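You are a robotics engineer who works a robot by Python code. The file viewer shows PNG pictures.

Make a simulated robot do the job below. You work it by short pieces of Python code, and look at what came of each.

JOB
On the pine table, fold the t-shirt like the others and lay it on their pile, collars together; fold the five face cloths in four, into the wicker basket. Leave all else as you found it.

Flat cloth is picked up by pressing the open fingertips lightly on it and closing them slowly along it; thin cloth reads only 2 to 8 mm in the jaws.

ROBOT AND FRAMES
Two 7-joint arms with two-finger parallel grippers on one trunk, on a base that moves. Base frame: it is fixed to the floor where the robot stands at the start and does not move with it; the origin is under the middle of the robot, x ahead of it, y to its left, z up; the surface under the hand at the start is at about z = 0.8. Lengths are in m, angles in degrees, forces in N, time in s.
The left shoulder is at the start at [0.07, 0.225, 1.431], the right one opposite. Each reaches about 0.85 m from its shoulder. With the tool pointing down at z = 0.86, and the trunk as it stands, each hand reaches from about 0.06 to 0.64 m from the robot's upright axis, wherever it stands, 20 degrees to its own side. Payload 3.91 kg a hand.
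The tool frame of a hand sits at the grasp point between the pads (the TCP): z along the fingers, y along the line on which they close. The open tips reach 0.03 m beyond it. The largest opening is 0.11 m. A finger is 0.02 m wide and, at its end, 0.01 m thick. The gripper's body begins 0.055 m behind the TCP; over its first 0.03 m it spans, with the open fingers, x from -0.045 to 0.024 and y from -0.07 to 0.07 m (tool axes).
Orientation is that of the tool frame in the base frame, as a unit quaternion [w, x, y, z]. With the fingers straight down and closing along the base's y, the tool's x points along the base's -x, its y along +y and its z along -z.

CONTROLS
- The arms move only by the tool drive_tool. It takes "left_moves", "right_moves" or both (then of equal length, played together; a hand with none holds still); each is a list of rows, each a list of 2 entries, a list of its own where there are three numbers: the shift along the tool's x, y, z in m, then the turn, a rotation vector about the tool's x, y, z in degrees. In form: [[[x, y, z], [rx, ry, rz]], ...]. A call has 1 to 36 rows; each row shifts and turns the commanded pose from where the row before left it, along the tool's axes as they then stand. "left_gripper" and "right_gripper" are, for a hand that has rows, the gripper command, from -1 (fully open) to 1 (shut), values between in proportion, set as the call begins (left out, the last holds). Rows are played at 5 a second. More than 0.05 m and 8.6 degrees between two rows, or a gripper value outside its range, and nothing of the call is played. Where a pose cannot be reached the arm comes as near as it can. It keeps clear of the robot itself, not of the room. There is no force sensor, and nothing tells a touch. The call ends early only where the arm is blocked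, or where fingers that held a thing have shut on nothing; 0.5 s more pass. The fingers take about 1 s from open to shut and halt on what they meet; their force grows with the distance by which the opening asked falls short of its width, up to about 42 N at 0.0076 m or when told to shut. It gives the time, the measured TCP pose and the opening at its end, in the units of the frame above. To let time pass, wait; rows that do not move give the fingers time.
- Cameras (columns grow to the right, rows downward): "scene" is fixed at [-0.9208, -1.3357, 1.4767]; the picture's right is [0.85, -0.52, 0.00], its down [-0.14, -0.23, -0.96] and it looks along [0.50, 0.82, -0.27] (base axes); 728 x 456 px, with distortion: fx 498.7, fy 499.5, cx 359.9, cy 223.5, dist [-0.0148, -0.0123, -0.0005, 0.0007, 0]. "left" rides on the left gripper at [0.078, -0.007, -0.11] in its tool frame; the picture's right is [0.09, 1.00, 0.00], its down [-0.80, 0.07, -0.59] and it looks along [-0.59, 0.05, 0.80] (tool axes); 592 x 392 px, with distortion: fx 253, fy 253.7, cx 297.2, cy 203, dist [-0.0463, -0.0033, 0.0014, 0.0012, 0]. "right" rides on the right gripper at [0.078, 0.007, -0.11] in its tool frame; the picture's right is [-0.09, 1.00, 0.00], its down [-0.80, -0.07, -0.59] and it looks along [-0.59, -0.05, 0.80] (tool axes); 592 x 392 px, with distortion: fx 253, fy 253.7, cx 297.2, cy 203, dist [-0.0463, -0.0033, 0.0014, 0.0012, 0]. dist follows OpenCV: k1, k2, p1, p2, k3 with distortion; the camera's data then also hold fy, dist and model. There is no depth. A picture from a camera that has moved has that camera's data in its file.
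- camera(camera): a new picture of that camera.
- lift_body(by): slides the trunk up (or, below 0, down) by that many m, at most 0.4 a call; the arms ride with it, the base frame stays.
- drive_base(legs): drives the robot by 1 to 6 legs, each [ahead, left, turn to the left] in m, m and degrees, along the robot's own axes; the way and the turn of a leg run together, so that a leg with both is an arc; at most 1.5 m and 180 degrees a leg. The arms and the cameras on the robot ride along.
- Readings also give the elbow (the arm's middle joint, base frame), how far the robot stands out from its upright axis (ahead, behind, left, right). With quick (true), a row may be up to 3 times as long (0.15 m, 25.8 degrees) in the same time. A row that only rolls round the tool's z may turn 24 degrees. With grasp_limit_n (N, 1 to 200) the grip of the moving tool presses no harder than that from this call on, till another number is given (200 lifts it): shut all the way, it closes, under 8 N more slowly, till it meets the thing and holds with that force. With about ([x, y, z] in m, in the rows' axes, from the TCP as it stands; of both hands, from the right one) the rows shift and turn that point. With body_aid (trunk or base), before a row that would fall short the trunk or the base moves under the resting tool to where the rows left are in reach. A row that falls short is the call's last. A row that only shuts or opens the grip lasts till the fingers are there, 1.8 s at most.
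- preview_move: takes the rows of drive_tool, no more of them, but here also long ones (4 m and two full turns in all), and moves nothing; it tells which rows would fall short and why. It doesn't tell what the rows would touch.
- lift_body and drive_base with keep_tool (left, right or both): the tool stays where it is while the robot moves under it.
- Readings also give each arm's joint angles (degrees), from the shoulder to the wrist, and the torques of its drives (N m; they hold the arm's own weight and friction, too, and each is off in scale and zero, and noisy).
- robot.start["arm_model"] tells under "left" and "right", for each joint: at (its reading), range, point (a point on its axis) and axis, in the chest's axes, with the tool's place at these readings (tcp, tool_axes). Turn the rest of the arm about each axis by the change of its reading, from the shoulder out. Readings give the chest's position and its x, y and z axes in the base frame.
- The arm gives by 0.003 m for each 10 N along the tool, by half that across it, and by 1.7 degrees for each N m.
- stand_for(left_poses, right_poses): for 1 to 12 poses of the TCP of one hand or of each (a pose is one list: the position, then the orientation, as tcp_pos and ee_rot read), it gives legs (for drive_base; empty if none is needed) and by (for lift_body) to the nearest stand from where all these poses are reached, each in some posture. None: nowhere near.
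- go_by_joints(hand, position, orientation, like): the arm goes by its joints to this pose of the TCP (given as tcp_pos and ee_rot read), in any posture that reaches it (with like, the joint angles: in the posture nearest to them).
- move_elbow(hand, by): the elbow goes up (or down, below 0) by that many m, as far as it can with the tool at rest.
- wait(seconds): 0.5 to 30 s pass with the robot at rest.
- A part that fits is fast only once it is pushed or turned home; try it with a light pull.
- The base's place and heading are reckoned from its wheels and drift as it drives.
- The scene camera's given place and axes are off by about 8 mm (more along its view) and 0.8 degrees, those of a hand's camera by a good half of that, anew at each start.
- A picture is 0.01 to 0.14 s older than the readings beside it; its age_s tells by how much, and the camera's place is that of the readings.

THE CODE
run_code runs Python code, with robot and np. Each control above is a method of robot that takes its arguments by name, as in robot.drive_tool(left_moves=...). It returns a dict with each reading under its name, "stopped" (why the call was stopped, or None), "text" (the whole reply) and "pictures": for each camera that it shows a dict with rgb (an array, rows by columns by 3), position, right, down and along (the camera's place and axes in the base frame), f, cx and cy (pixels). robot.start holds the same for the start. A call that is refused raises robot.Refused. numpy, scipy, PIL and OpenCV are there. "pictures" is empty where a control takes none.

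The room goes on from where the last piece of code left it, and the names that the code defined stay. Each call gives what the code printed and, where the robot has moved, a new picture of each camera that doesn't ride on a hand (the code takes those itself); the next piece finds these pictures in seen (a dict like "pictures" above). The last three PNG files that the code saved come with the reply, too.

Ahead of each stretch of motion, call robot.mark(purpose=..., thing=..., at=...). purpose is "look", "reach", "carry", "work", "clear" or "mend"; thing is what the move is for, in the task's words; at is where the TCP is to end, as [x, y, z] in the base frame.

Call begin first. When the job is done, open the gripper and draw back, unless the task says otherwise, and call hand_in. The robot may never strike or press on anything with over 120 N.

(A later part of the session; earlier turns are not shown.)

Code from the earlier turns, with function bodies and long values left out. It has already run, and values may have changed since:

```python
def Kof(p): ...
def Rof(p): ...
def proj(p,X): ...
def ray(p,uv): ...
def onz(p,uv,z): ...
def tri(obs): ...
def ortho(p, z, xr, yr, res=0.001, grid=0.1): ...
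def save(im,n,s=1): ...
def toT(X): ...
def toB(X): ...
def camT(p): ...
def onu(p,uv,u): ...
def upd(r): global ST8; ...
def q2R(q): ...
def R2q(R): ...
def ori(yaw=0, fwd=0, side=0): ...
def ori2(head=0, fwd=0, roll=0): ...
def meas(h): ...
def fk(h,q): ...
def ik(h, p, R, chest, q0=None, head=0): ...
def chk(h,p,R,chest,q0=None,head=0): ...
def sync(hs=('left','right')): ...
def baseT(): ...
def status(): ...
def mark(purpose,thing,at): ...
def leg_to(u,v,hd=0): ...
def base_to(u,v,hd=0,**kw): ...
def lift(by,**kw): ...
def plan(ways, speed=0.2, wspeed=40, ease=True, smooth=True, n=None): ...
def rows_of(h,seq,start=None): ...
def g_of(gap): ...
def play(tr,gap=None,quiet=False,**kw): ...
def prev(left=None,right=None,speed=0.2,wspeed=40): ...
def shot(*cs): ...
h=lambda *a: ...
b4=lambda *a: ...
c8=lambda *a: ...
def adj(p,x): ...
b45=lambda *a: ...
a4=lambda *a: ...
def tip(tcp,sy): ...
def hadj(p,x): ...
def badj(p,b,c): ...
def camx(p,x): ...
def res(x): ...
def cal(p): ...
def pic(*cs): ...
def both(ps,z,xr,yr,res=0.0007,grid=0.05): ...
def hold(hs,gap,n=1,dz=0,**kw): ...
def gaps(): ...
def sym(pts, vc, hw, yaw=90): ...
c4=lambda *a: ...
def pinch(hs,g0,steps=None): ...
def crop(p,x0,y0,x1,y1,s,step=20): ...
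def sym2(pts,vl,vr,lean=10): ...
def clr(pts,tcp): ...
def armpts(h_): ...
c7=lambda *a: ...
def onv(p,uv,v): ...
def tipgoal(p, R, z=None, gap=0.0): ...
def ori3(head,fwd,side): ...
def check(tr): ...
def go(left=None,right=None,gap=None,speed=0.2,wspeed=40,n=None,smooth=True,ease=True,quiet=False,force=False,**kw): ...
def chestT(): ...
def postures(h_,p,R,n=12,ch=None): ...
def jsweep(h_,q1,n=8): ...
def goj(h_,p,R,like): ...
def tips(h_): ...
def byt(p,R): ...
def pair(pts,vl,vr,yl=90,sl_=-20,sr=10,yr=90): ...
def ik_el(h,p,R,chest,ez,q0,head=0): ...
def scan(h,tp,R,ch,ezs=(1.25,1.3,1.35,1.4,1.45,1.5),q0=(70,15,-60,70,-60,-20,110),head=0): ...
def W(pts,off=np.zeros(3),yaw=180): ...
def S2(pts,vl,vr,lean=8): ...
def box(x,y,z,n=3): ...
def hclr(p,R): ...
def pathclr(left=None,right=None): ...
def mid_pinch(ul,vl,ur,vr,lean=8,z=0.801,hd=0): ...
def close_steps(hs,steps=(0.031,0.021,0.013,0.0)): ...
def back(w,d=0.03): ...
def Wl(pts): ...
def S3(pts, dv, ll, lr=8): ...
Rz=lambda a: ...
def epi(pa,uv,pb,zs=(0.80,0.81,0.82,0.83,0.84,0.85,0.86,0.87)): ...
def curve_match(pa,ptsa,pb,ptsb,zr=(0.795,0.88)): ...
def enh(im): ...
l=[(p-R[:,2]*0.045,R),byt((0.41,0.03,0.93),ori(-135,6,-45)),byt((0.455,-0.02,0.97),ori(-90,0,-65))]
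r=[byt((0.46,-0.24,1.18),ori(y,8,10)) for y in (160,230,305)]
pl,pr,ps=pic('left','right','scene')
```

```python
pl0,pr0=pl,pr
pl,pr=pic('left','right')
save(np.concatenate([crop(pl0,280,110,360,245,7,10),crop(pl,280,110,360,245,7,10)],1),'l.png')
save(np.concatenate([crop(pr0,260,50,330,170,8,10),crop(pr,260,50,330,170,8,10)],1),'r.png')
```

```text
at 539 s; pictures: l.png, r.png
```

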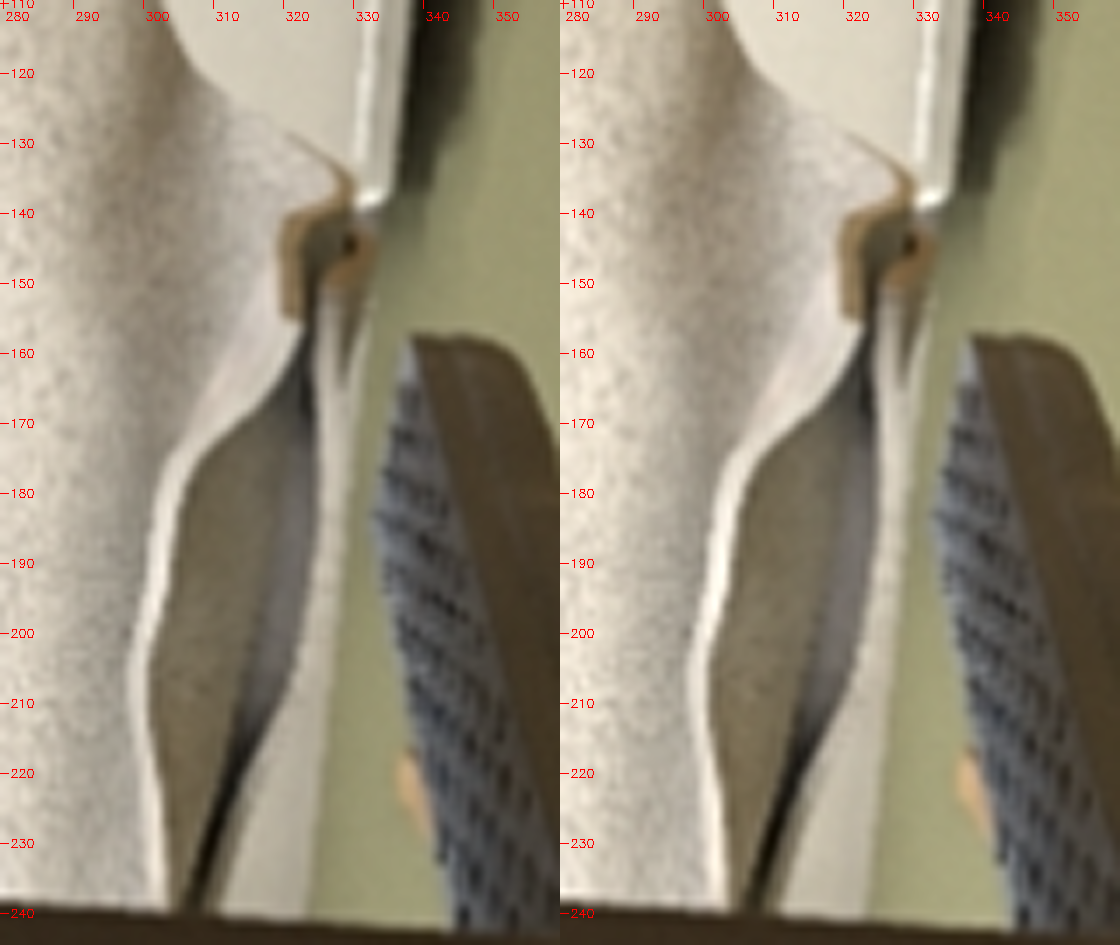

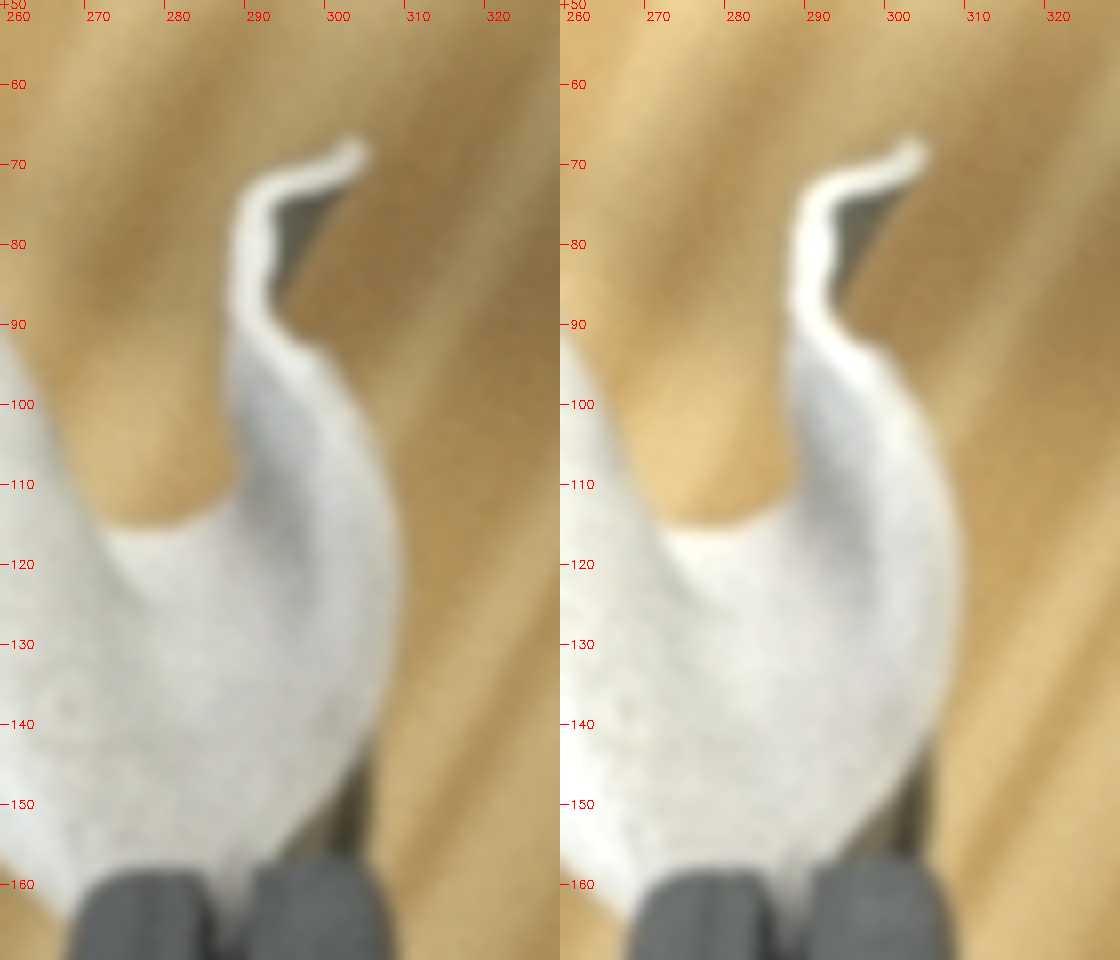

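```python
print('P1',tri([(pl,(321.5,155)),(pr,(304,68))]))
def cm(pa,ptsa,pb,ptsb,vr=(-0.3,-0.1)):
    pb_=np.array(ptsb,float); seg=np.concatenate([a+(b-a)*np.linspace(0,1,30)[:,None] for a,b in zip(pb_[:-1],pb_[1:])])
    for uv in ptsa:
        vs=np.arange(*vr,0.001); X=np.array([onv(pa,uv,v)[0] for v in vs]); q=proj(pb,X)
        d=np.linalg.norm(q[:,None]-seg[None],axis=2).min(1)
        idx=[i for i in range(1,len(d)-1) if d[i]<=d[i-1] and d[i]<=d[i+1] and d[i]<3]
        print(uv,[(np.round(X[i],3).tolist(),np.round(q[i]).tolist(),round(d[i],1)) for i in idx])
edge=[(304,68),(297,71.5),(291,74),(290.5,82),(292,90),(298,94),(305,104),(308.5,120),(306,138),(300,148),(292,157)]
cm(pl,[(321,158),(316,166),(309,172),(304,178),(302.5,190),(299.5,204),(301,222),(302.5,238)],pr,edge)
print('P2 edge'); 
for uv in [(326,151),(326.5,170),(326,185),(323,204),(314,222)]: print(uv,[np.round(onv(pl,uv,v)[0],3).tolist() for v in(-0.17,-0.19)])
print('lower edge'); cm(pl,[(321,142),(329,137),(322,130),(308,121)],pr,[(304,70),(299,77),(294,87),(288,100),(289,110),(283,115),(272,116)])
print(pl['position'],pr['position'])
```

```text
P1 (array([ 0.4876, -0.1717,  0.962 ]), [array([1.5, 0.5]), array([-1.3, -0.6])])
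(321, 158) [([0.489, -0.203, 0.966], [293.0, 91.0], np.float64(0.2)), ([0.486, -0.175, 0.965], [301.0, 69.0], np.float64(0.2))]
(316, 166) [([0.483, -0.201, 0.977], [292.0, 88.0], np.float64(0.2)), ([0.481, -0.179, 0.976], [298.0, 71.0], np.float64(0.1))]
(309, 172) [([0.474, -0.189, 0.985], [291.0, 76.0], np.float64(0.1)), ([0.474, -0.186, 0.984], [292.0, 74.0], np.float64(0.0))]
(304, 178) [([0.468, -0.187, 0.993], [288.0, 73.0], np.float64(2.9))]
(302.5, 190) [([0.467, -0.187, 1.008], [290.0, 73.0], np.float64(0.9))]
(299.5, 204) [([0.465, -0.188, 1.027], [291.0, 75.0], np.float64(0.1))]
(301, 222) [([0.47, -0.201, 1.056], [294.0, 91.0], np.float64(0.2)), ([0.468, -0.179, 1.049], [302.0, 69.0], np.float64(0.3))]
(302.5, 238) [([0.474, -0.204, 1.08], [302.0, 100.0], np.float64(0.5))]
P2 edge
(326, 151) [[0.491, -0.17, 0.956], [0.493, -0.19, 0.956]]
(326.5, 170) [[0.493, -0.17, 0.979], [0.496, -0.19, 0.98]]
(326, 185) [[0.495, -0.17, 0.997], [0.498, -0.19, 1.0]]
(323, 204) [[0.493, -0.17, 1.022], [0.496, -0.19, 1.026]]
(314, 222) [[0.484, -0.17, 1.046], [0.486, -0.19, 1.051]]
lower edge
(321, 142) [([0.492, -0.243, 0.943], [280.0, 115.0], np.float64(0.2)), ([0.489, -0.219, 0.944], [286.0, 99.0], np.float64(2.6))]
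(329, 137) [([0.502, -0.234, 0.936], [287.0, 111.0], np.float64(0.1)), ([0.501, -0.228, 0.936], [289.0, 108.0], np.float64(0.0)), ([0.494, -0.182, 0.939], [300.0, 76.0], np.float64(0.1))]
(322, 130) [([0.493, -0.248, 0.926], [277.0, 116.0], np.float64(0.2))]
(308, 121) []
[0.4469 0.1394 0.9586] [ 0.4046 -0.1944  1.3296]
at 539 s; pictures: none, as the robot has not moved
```

```python
Ri=Rz(10)@ori(-90,0,-68)
w=[byt((0.458,-0.158,1.028),Ri)]
mark('reach','white face cloth',byt((0.475,-0.205,0.97),Ri)[0])
prev(left=w+[byt((0.467,-0.21,1.008),Ri),byt((0.476,-0.205,0.97),Ri)])
go(left=w,gap=0.024,speed=0.15)
pl,pr=pic('left','right')
save(crop(pl,220,60,380,240,6,10),'l.png'); save(crop(pr,200,0,380,170,6,10),'r.png')
```

```text
8 rows; every row is in reach
t 540.0 stopped None base [ 0.143 -0.195  0.9  ] chest z 1.4322
  left [ 0.4529 -0.1321  1.0402] d [-0.3 -1.5  1. ] ang 0.4 gap 0.0238 q [45.4, 67.0, -103.4, 117.3, 0.0, 17.0, 35.6] tq [7.97, 4.35, 5.76, 5.55, 1.25, 0.82, 0.05] elb [0.3  0.3  1.33]
  right [ 0.4551 -0.2485  1.2093] d [-0.7 -3.3  0. ] ang 0.4 gap 0.0022 q [120.5, 32.8, -108.5, 141.5, -62.4, 3.9, -105.0] tq [8.24, 0.51, 6.77, -3.17, 0.39, -0.25, -0.1] elb [ 0.45 -0.56  1.56]
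at 540 s; pictures: scene, l.png, r.png
```

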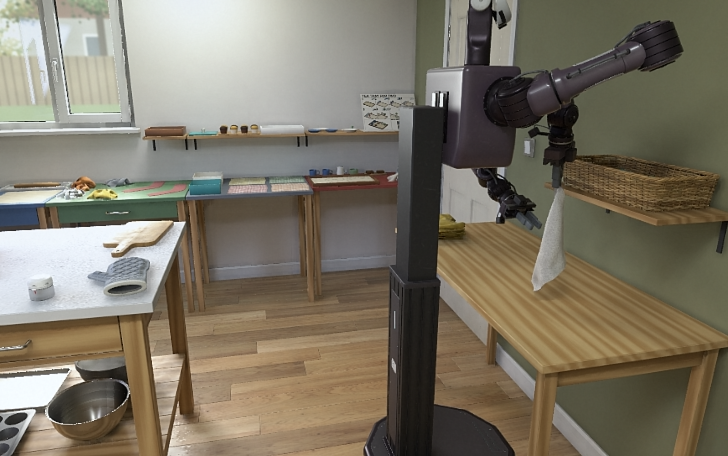

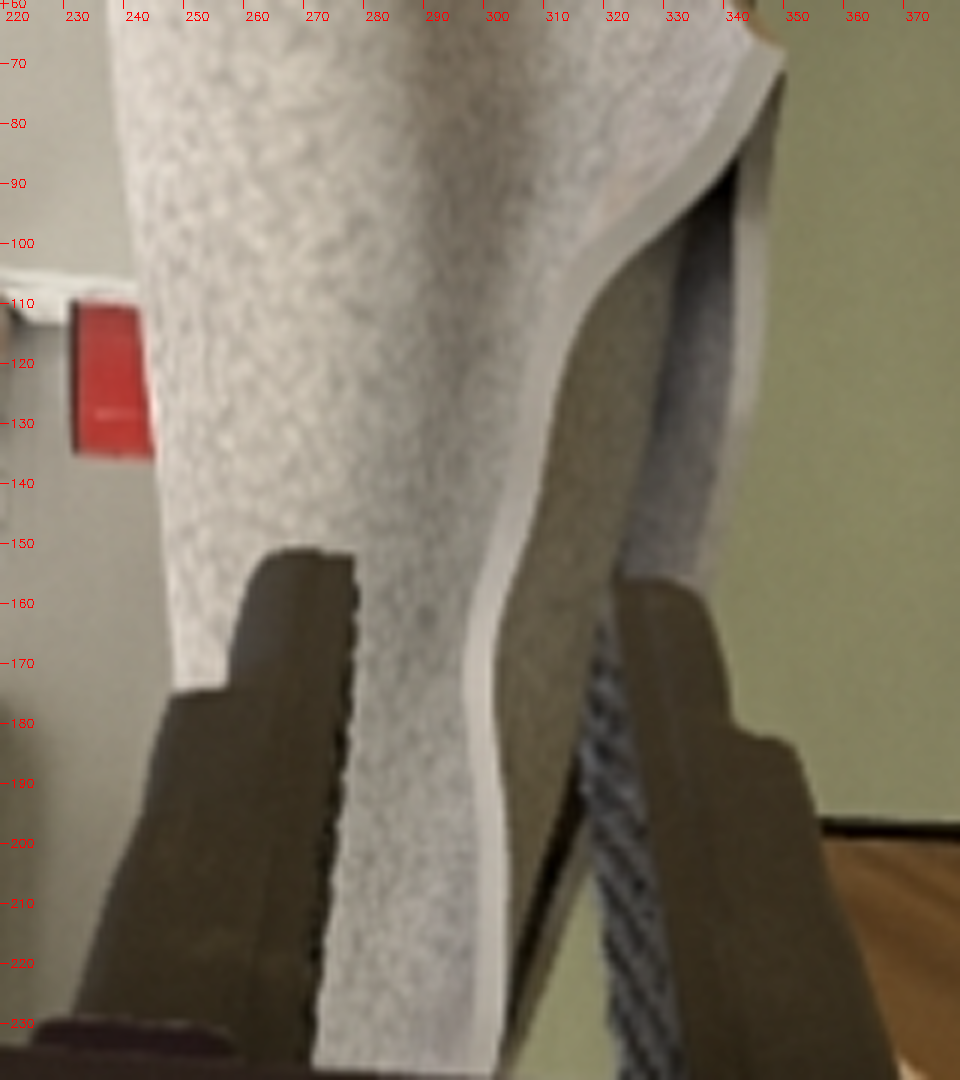

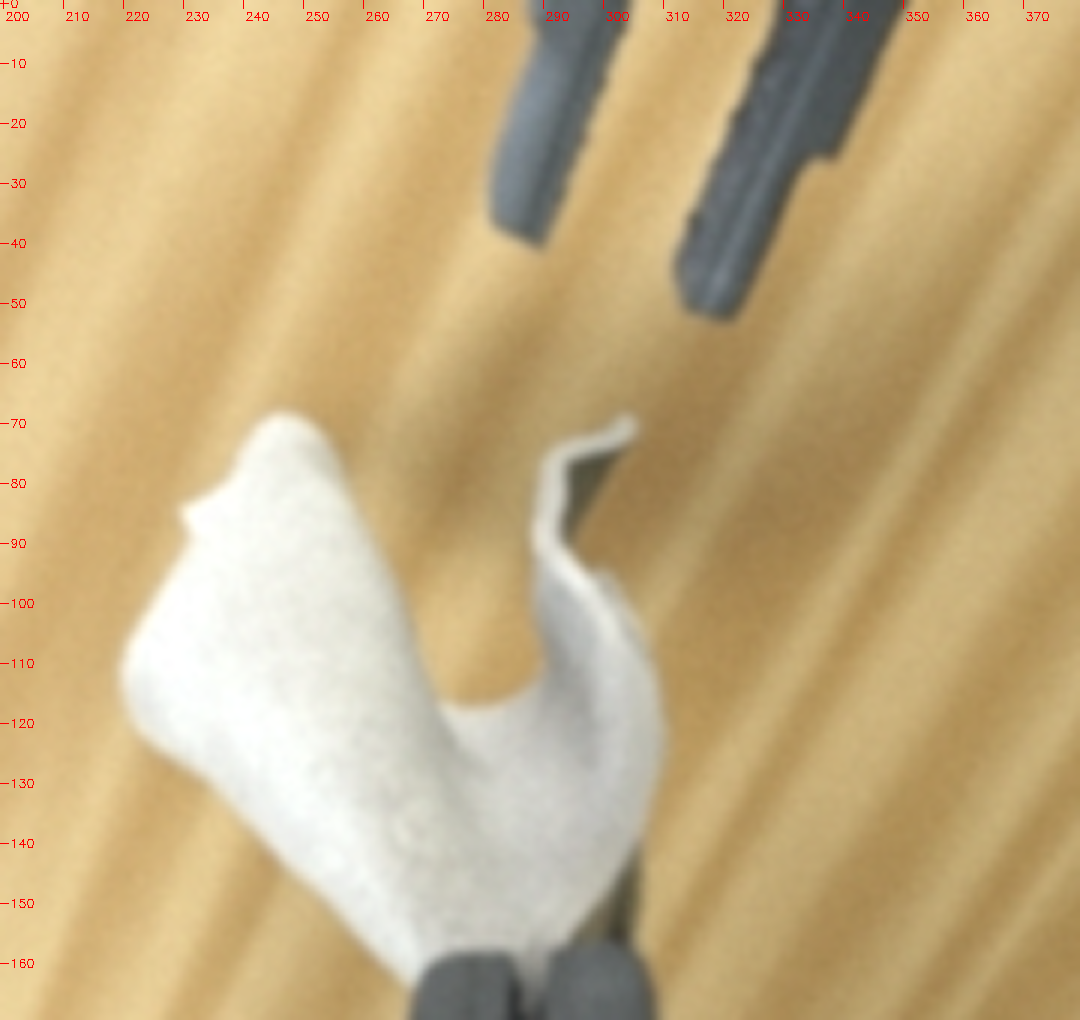

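```python
go(left=[byt((0.4675,-0.206,1.008),Ri),byt((0.477,-0.205,0.975),Ri)],speed=0.05,smooth=False)
pl,pr=pic('left','right')
save(crop(pl,220,60,380,240,6,10),'l.png'); save(crop(pr,200,0,380,170,6,10),'r.png')
```

```text
t 542.6 stopped None base [ 0.143 -0.195  0.9  ] chest z 1.4322
  left [ 0.4717 -0.1792  0.9871] d [-0.5 -1.6  0.9] ang 0.3 gap 0.0238 q [41.0, 52.9, -101.9, 104.7, 2.5, 15.4, 35.7] tq [9.26, 3.39, 6.12, 6.31, 1.32, 0.77, 0.0] elb [0.33 0.26 1.28]
  right [ 0.4554 -0.2489  1.2089] d [-0.4 -3.8 -0.4] ang 0.4 gap 0.0022 q [120.5, 32.8, -108.6, 141.5, -62.4, 3.9, -105.0] tq [8.37, 0.08, 7.43, -2.95, 0.34, -0.17, -0.06] elb [ 0.45 -0.56  1.56]
at 543 s; pictures: scene, l.png, r.png
```

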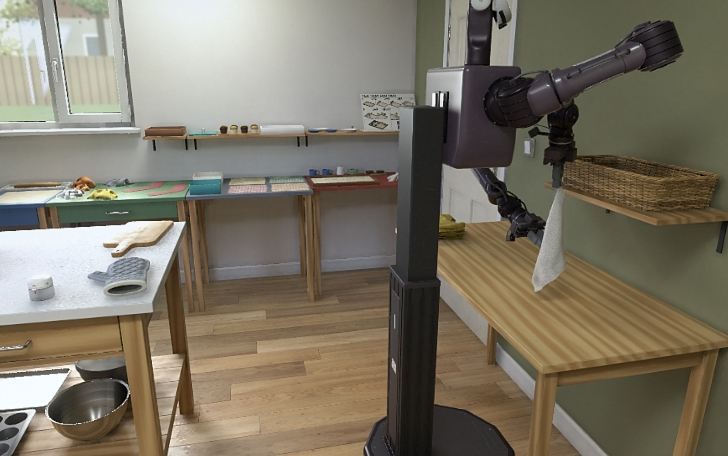

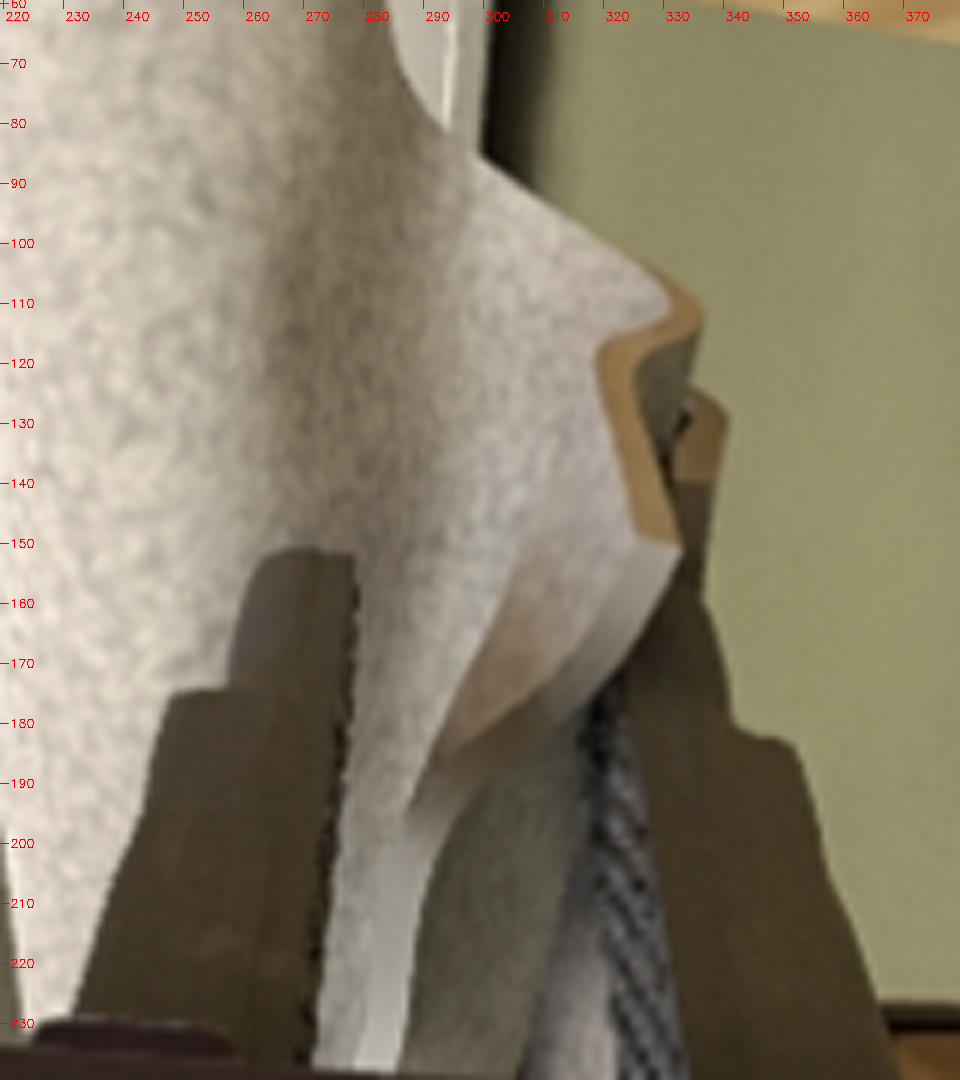

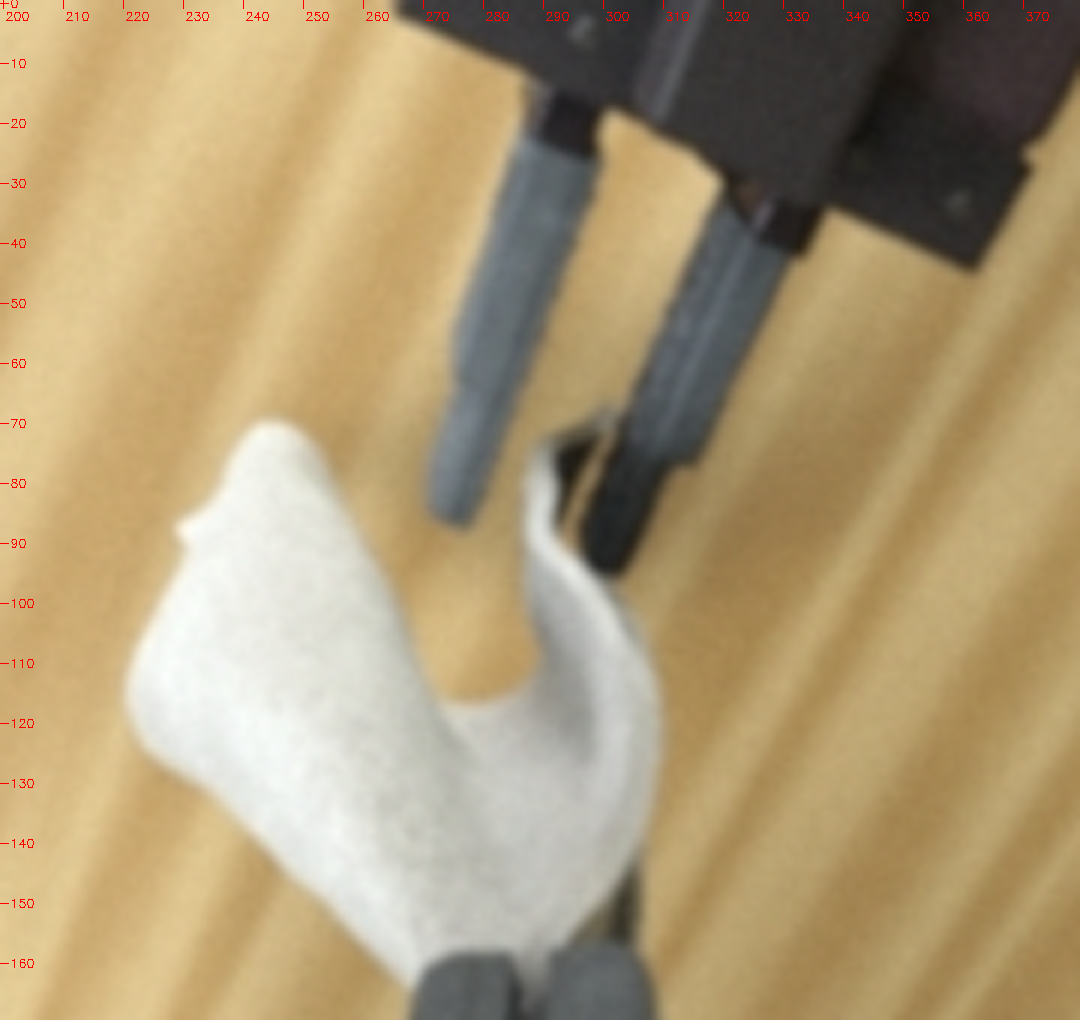

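```python
hold(['left'],0.0); status()
pl,pr=pic('left','right')
save(crop(pl,220,60,380,240,5,10),'l.png'); save(crop(pr,200,0,380,170,5,10),'r.png')
```

```text
t 543.4 stopped None base [ 0.143 -0.195  0.9  ] chest z 1.4322
  left [ 0.4714 -0.179   0.9871] d [-0.8 -1.4  0.9] ang 0.4 gap 0.0026 q [41.0, 52.9, -101.8, 104.6, 2.4, 15.4, 35.7] tq [9.94, 3.78, 6.13, 6.14, 1.16, 0.78, 0.03] elb [0.33 0.26 1.28]
  right [ 0.4553 -0.2489  1.209 ] d [-0.5 -3.7 -0.3] ang 0.4 gap 0.0022 q [120.4, 32.8, -108.6, 141.5, -62.4, 3.9, -105.0] tq [8.66, -0.04, 7.44, -3.05, 0.29, -0.16, -0.02] elb [ 0.45 -0.56  1.56]
at 544 s; pictures: scene, l.png, r.png
```

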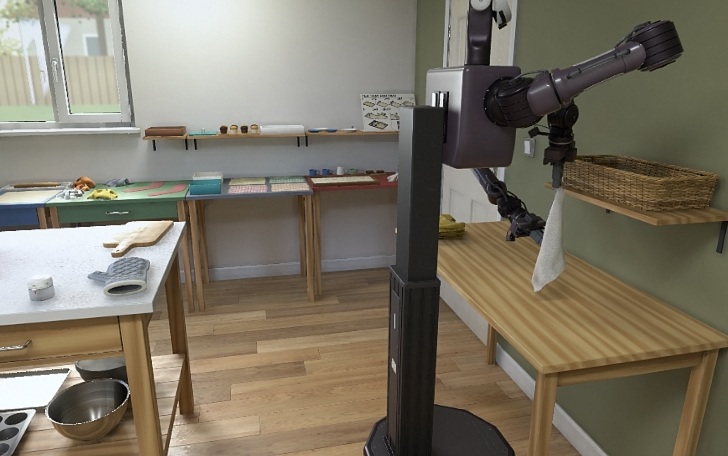

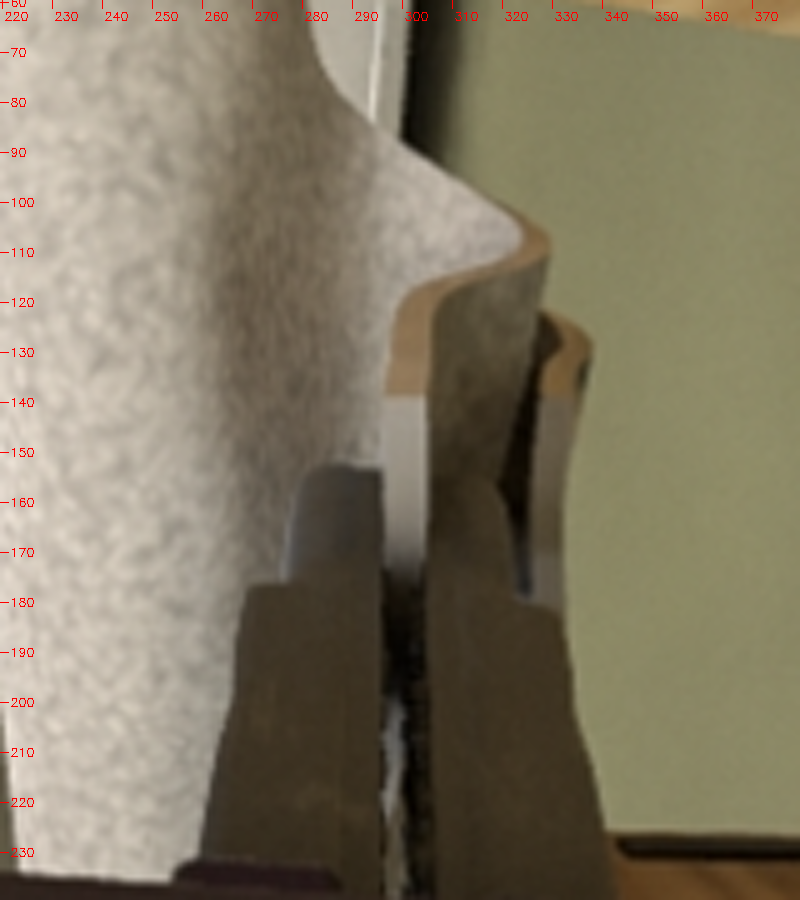

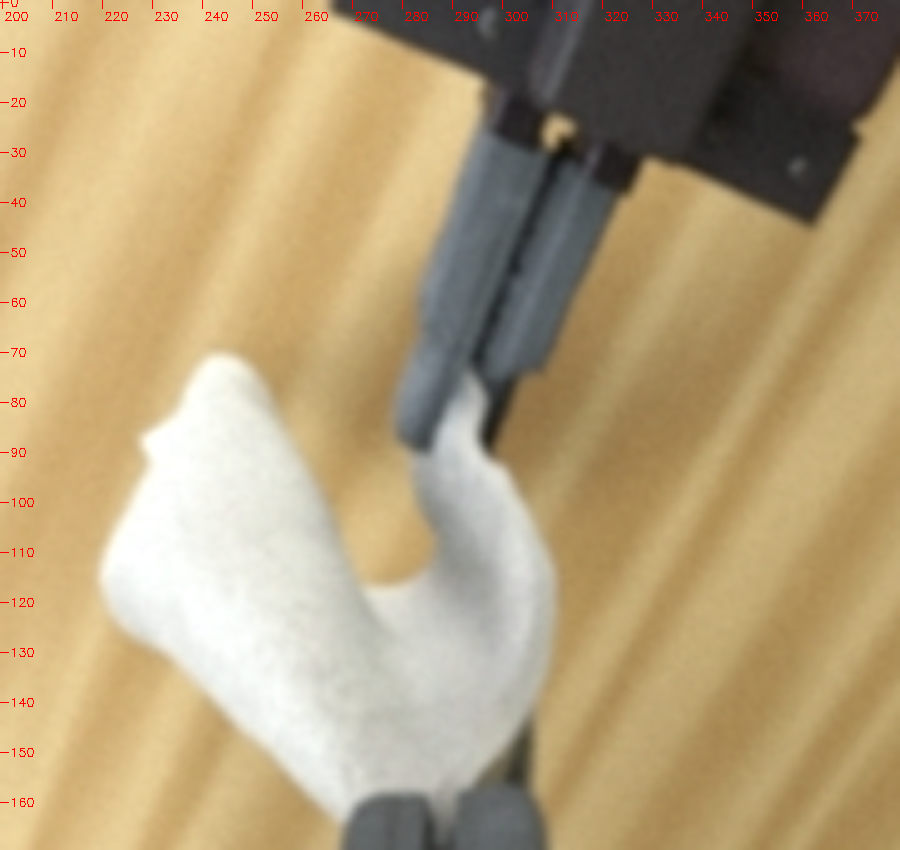

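```python
l=[byt((0.47,-0.165,0.99),Rz(6)@ori(-90,3,-52)),byt((0.462,-0.125,1.02),Rz(3)@ori(-90,6,-32)),byt((0.45,-0.088,1.075),ori(-90,10,-8))]
r=[byt((0.46,-0.255,1.172),ori(295,8,12)),byt((0.455,-0.28,1.15),ori(283,9,16)),byt((0.45,-0.292,1.075),ori(270,10,20))]
tr=plan({'left':l,'right':r},0.1,35); print(np.round([np.linalg.norm(a[0]+a[1][:,2]*0.03-b[0]-b[1][:,2]*0.03) for a,b in zip(tr['left'],tr['right'])],3))
prev(left=l,right=r); pathclr(l,r)
```

```text
[0.208 0.205 0.203 0.203 0.203 0.201 0.199 0.199 0.202 0.204]
9 rows; right hand would fall short: row 5 (row 5: joint 4, 5 at its end (1 is at the shoulder); short by 0.013 m and 4.0 degrees; another posture of the arm reaches the last pose; with body_aid the robot looks for a place from which the rows are in reach)
left hand clr 0.058 at 2/9 arm clr 0.145 at 1 end q [ 79.  46. -97. 139. -77. -27.  89.]
right hand clr 0.068 at 2/9 arm clr 0.204 at 8 end q [  44.   62.  -66.  141.  -70.  -29. -113.]
at 544 s; pictures: scene
```

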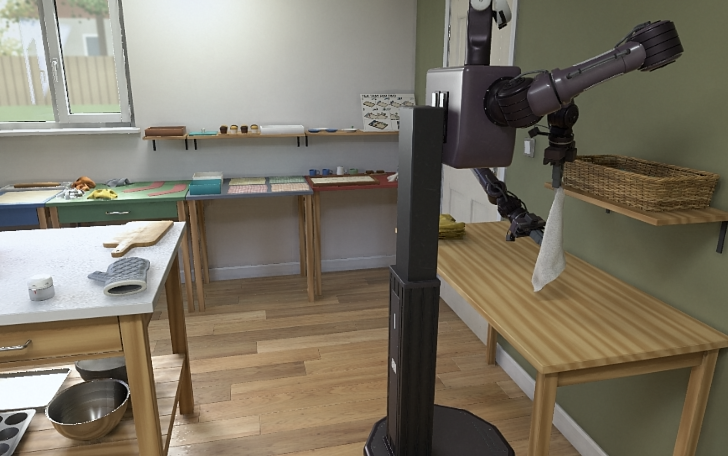

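```python
l=[byt((0.472,-0.135,1.005),Rz(6)@ori(-90,2,-48)),byt((0.468,-0.085,1.045),Rz(3)@ori(-90,4,-26)),byt((0.465,-0.078,1.075),ori(-90,6,-8))]
r=[byt((0.465,-0.243,1.175),ori(295,6,11)),byt((0.465,-0.263,1.14),ori(283,5,14)),byt((0.465,-0.283,1.075),ori(270,6,20))]
tr=plan({'left':l,'right':r},0.1,35); print(np.round([np.linalg.norm(a[0]+a[1][:,2]*0.03-b[0]-b[1][:,2]*0.03) for a,b in zip(tr['left'],tr['right'])],3))
prev(left=l,right=r,speed=0.1,wspeed=35); pathclr(l,r)
mark('work','white face cloth',(0.465,-0.18,1.1))
go(left=l,right=r,speed=0.1,wspeed=35)
upd(robot.wait(seconds=1.5))
pl,pr,ps=pic('left','right','scene'); save(crop(ps,490,170,620,330,6,10),'s.png'); save(pl['rgb'],'l.png',2); save(pr['rgb'],'r.png',2)
```

```text
[0.208 0.206 0.203 0.202 0.201 0.201 0.202 0.199 0.199 0.203 0.205]
11 rows; every row is in reach
left hand clr 0.050 at 3/9 arm clr 0.139 at 2 end q [ 80.  49. -96. 134. -76. -19.  82.]
right hand clr 0.057 at 4/9 arm clr 0.178 at 8 end q [ 102.   53. -125.  137.  -46.  -15. -104.]
t 546.8 stopped None base [ 0.143 -0.195  0.9  ] chest z 1.4326
  left [ 0.4617 -0.0769  1.1059] d [-0.1 -3.1  1.4] ang 0.4 gap 0.0026 q [83.0, 48.5, -99.1, 135.5, -74.3, -19.3, 83.5] tq [12.65, 1.59, 6.68, 1.3, -0.82, -0.14, -0.02] elb [0.42 0.24 1.4 ]
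  right [ 0.461  -0.297   1.1022] d [-0.9 -3.8 -0.8] ang 0.6 gap 0.0022 q [101.4, 54.9, -124.9, 138.1, -45.5, -15.3, -105.5] tq [7.42, -0.68, 5.36, 0.68, -0.36, -0.34, 0.08] elb [ 0.4  -0.65  1.46]
at 550 s; pictures: scene, s.png, l.png, r.png
```

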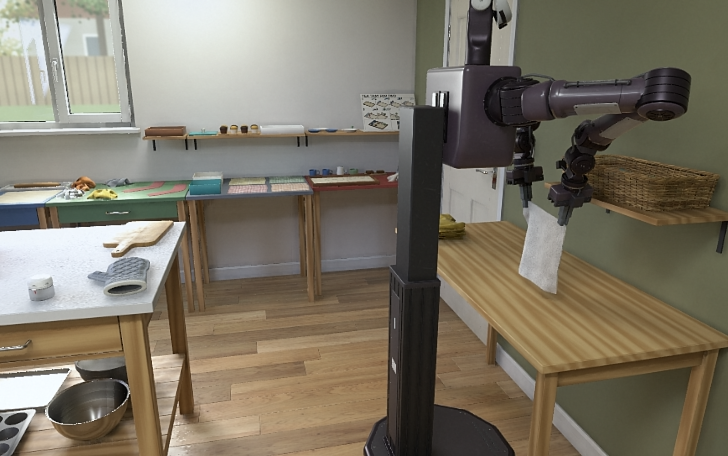

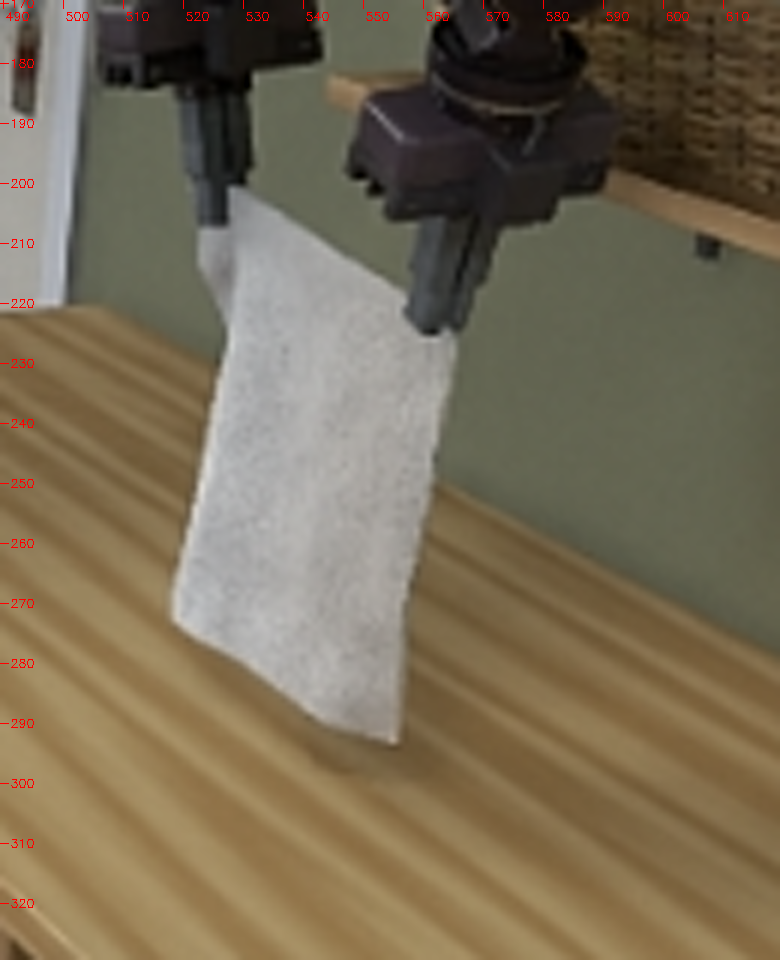

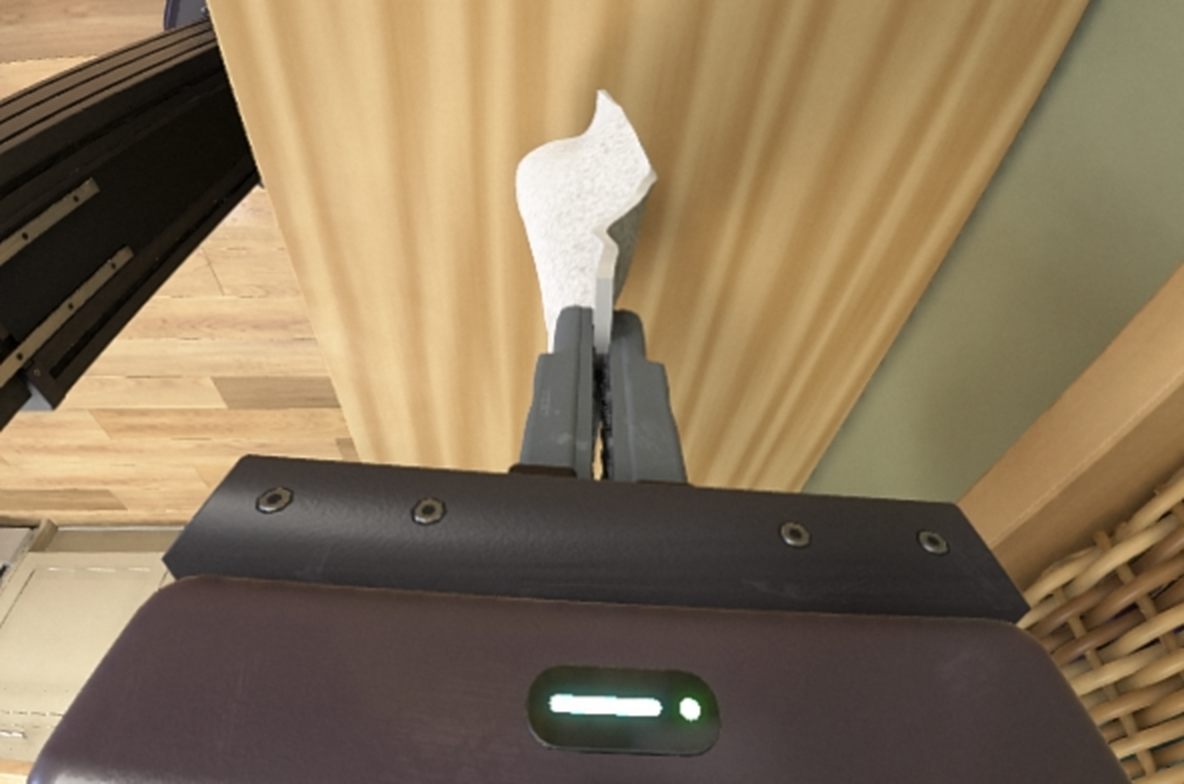

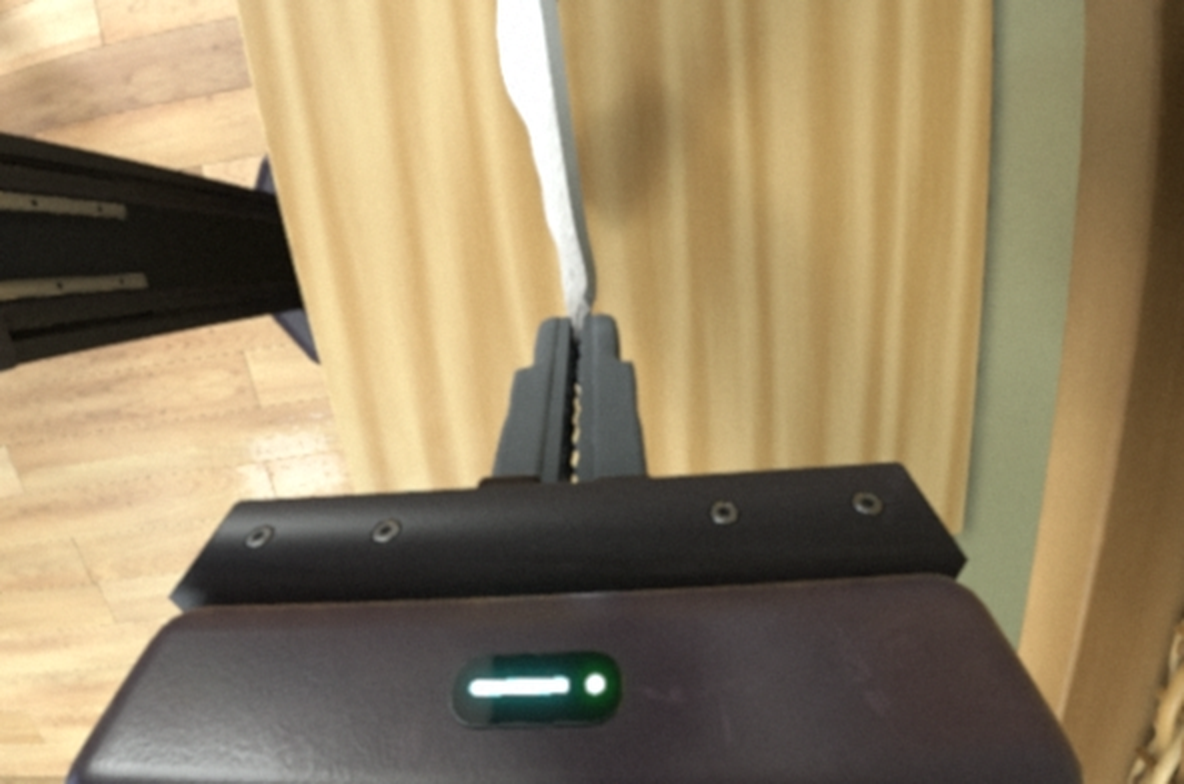

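```python
print('bulge',tri([(pl,(521/2,168/2)),(ps,(518.5,273))]))
for z in (0.83,0.84,0.85): print('BL corner',np.round(onz(pl,(601/2,91/2),z),3),np.round(proj(ps,onz(pl,(601/2,91/2),z)[0])))
for u in (0.45,0.47): print('BR corner',np.round(onu(ps,(555.5,293),u),3),np.round(proj(pr,onu(ps,(555.5,293),u)[0])))
save(crop(pl,240,30,360,190,7,10),'l.png')
print(tips('left'),tips('right'))
```

```text
bulge (array([ 0.4384, -0.1113,  0.8485]), [array([0.6, 0.4]), array([-0.3,  0. ])])
BL corner [[ 0.489 -0.065  0.83 ]] [524. 272.]
BL corner [[ 0.487 -0.062  0.84 ]] [523. 269.]
BL corner [[ 0.486 -0.06   0.85 ]] [523. 266.]
BR corner [[ 0.45  -0.311  0.858]] [276. 168.]
BR corner [[ 0.47  -0.283  0.844]] [287. 147.]
[ 0.465 -0.078  1.075] [ 0.465 -0.283  1.075]
at 550 s; pictures: l.png
```

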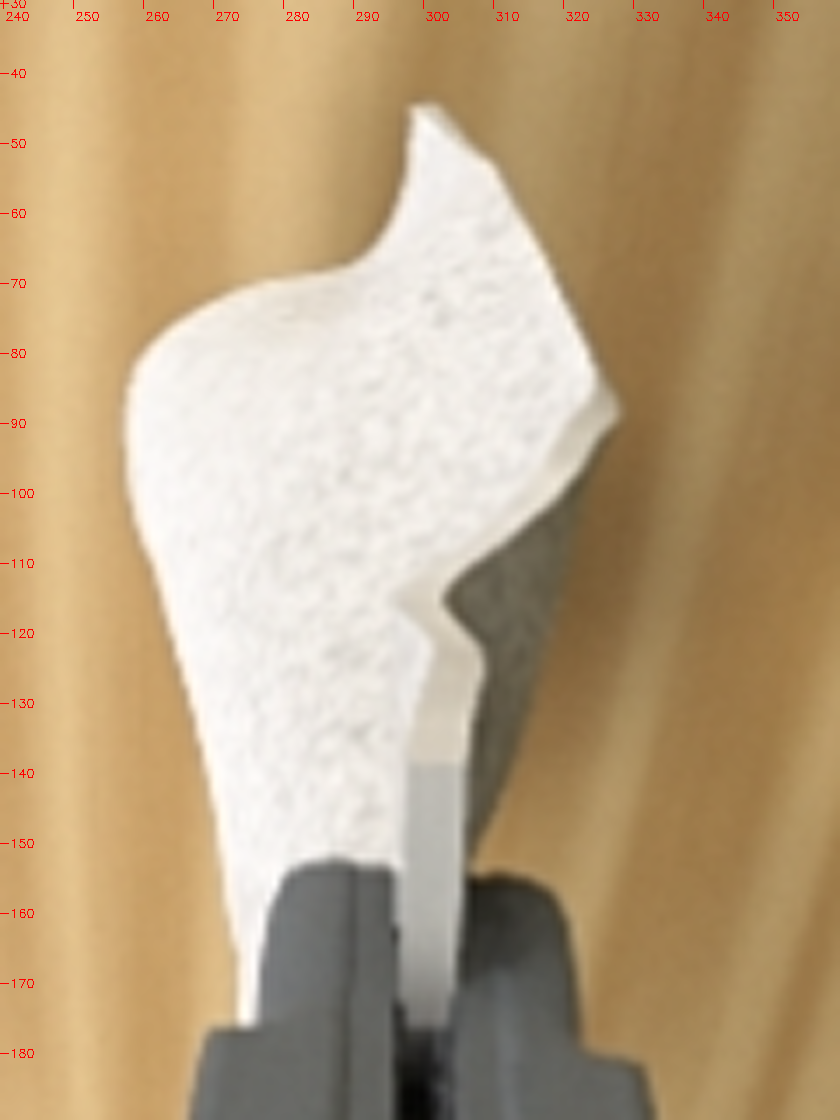

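```python
def S4(pts,vl,vr): return [byt([u,vl,z],ori(-90,f,sl)) for u,z,f,sl in pts],[byt([u,vr,z],ori(270,f,20)) for u,z,f,sl in pts]
for vl,vr in((-0.07,-0.277),(-0.05,-0.257)):
  for fe,ue in((28,0.305),(22,0.305)):
    pts=[(0.505,1.065,20,-4),(0.525,1.045,25,0),(0.505,1.022,25,0),(0.45,0.995,22,0),(0.38,0.935,22,-2),(0.325,0.865,fe,-4),(ue,0.819,fe,-6)]
    l,r=S4(pts,vl,vr); print(vl,fe); prev(left=l+[back(l[-1],0.04)],right=r+[back(r[-1],0.04)],speed=0.12); pathclr(l,r)
```

```text
-0.07 28
20 rows; left hand would fall short: row 14, 15, 16, 17, 18 (row 14: joint 3 at its end (1 is at the shoulder); short by 0.021 m and 1.0 degrees; another posture of the arm reaches the last pose; with body_aid the robot looks for a place from which the rows are in reach)
right hand would fall short: row 13, 14, 15, 19, 20 (row 13: joint 3, 7 at its end (1 is at the shoulder); short by 0.007 m and 1.0 degrees; another posture of the arm reaches the last pose; with body_aid the robot looks for a place from which the rows are in reach)
left hand clr 0.038 at 2/12 arm clr 0.176 at 3 end q [  48.    7. -145.  103.  -55.  -82.  111.]
right hand clr 0.036 at 2/12 arm clr 0.178 at 2 end q [  35.   31. -145.  101.   52.  -48. -170.]
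-0.07 22
19 rows; left hand would fall short: row 13 (row 13: joint 3 at its end (1 is at the shoulder); short by 0.007 m and 0.0 degrees; another posture of the arm reaches the last pose; with body_aid the robot looks for a place from which the rows are in reach)
right hand would fall short: row 18, 19 (row 18: joint 3, 7 at its end (1 is at the shoulder); short by 0.008 m and 0.0 degrees; another posture of the arm reaches the last pose; with body_aid the robot looks for a place from which the rows are in reach)
left hand clr 0.038 at 2/12 arm clr 0.176 at 3 end q [  40.   34. -145.  107.   41.  -60.    8.]
right hand clr 0.036 at 2/12 arm clr 0.179 at 0 end q [  38.   34. -145.  104.   46.  -47. -169.]
-0.05 28
20 rows; right hand would fall short: row 14, 15, 19, 20 (row 14: joint 3, 7 at its end (1 is at the shoulder); short by 0.02 m and 2.0 degrees; another posture of the arm reaches the last pose; with body_aid the robot looks for a place from which the rows are in reach)
left hand clr 0.038 at 2/12 arm clr 0.176 at 3 end q [  32.   36. -143.  103.   61.  -56.  -10.]
right hand clr 0.036 at 2/12 arm clr 0.177 at 2 end q [  35.   27. -145.  100.   53.  -51. -170.]
-0.05 22
19 rows; right hand would fall short: row 19 (row 19: joint 3, 7 at its end (1 is at the shoulder); short by 0.016 m and 0.0 degrees; another posture of the arm reaches the last pose; with body_aid the robot looks for a place from which the rows are in reach)
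left hand clr 0.038 at 2/12 arm clr 0.176 at 3 end q [  40.   38. -145.  107.   43.  -57.    5.]
right hand clr 0.036 at 2/12 arm clr 0.177 at 2 end q [  38.   30. -145.  103.   45.  -50. -167.]
at 550 s; pictures: scene
```

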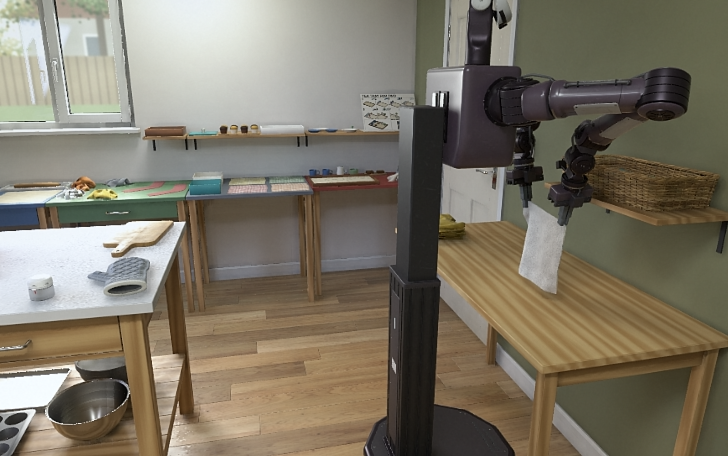

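```python
for vl,vr,fe in((-0.055,-0.262,16),(-0.055,-0.262,12)):
    pts=[(0.50,1.065,18,-4),(0.518,1.045,23,0),(0.50,1.022,22,0),(0.445,0.995,18,0),(0.375,0.935,15,-2),(0.32,0.865,fe,-4),(0.295,0.819,fe,-6)]
    l,r=S4(pts,vl,vr); print(vl,fe)
    l2,r2=S4([(0.275,0.828,fe-2,-6),(0.275,0.87,fe-6,-6)],vl,vr)
    prev(left=l+l2,right=r+r2,speed=0.12); pathclr(l,r)
```

```text
-0.055 16
20 rows; every row is in reach
left hand clr 0.036 at 2/12 arm clr 0.175 at 2 end q [  46.   38. -145.  111.   23.  -57.   21.]
right hand clr 0.035 at 2/12 arm clr 0.174 at 2 end q [  43.   32. -145.  106.   32.  -48. -158.]
-0.055 12
20 rows; every row is in reach
left hand clr 0.036 at 2/12 arm clr 0.175 at 2 end q [  51.   37. -145.  112.    9.  -55.   34.]
right hand clr 0.035 at 2/12 arm clr 0.174 at 2 end q [  47.   32. -145.  108.   22.  -46. -149.]
at 550 s; pictures: scene
```

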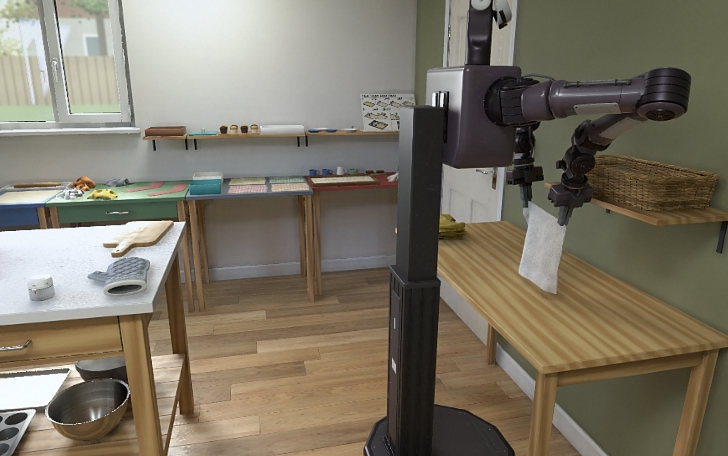

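```python
vl,vr=-0.055,-0.262
pts=[(0.50,1.065,18,-4),(0.518,1.045,23,0),(0.50,1.022,22,0),(0.44,0.995,18,0),(0.365,0.935,14,-2),(0.308,0.865,13,-4),(0.28,0.82,13,-6)]
l,r=S4(pts,vl,vr); l2,r2=S4([(0.262,0.826,10,-6),(0.265,0.87,6,-6)],vl,vr)
prev(left=l+l2,right=r+r2,speed=0.12)
go(left=l[:2],right=r[:2],speed=0.08,wspeed=25,quiet=True)
go(left=l[2:],right=r[2:],speed=0.12)
pl,pr,ps=pic('left','right','scene'); save(crop(ps,450,220,620,340,7,10),'s.png'); save(pl['rgb'],'l.png',2); save(pr['rgb'],'r.png',2)
```

```text
20 rows; every row is in reach
t 555.1 stopped None base [ 0.143 -0.195  0.9  ] chest z 1.4322
  left [ 0.2745 -0.0558  0.8512] d [ 1.2 -3.9  2.1] ang 0.5 gap 0.0026 q [47.0, 37.6, -144.7, 112.2, 17.7, -57.7, 25.0] tq [5.63, 4.09, 0.26, 5.35, 0.1, -0.26, -0.01] elb [0.38 0.21 1.25]
  right [ 0.2709 -0.2752  0.8477] d [-2.3 -3.2  0.2] ang 0.6 gap 0.0022 q [40.3, 35.9, -141.4, 107.9, 29.3, -45.5, -159.9] tq [3.13, 5.34, 0.19, 6.93, 0.29, -0.3, 0.04] elb [ 0.37 -0.58  1.23]
at 555 s; pictures: scene, s.png, l.png, r.png
```

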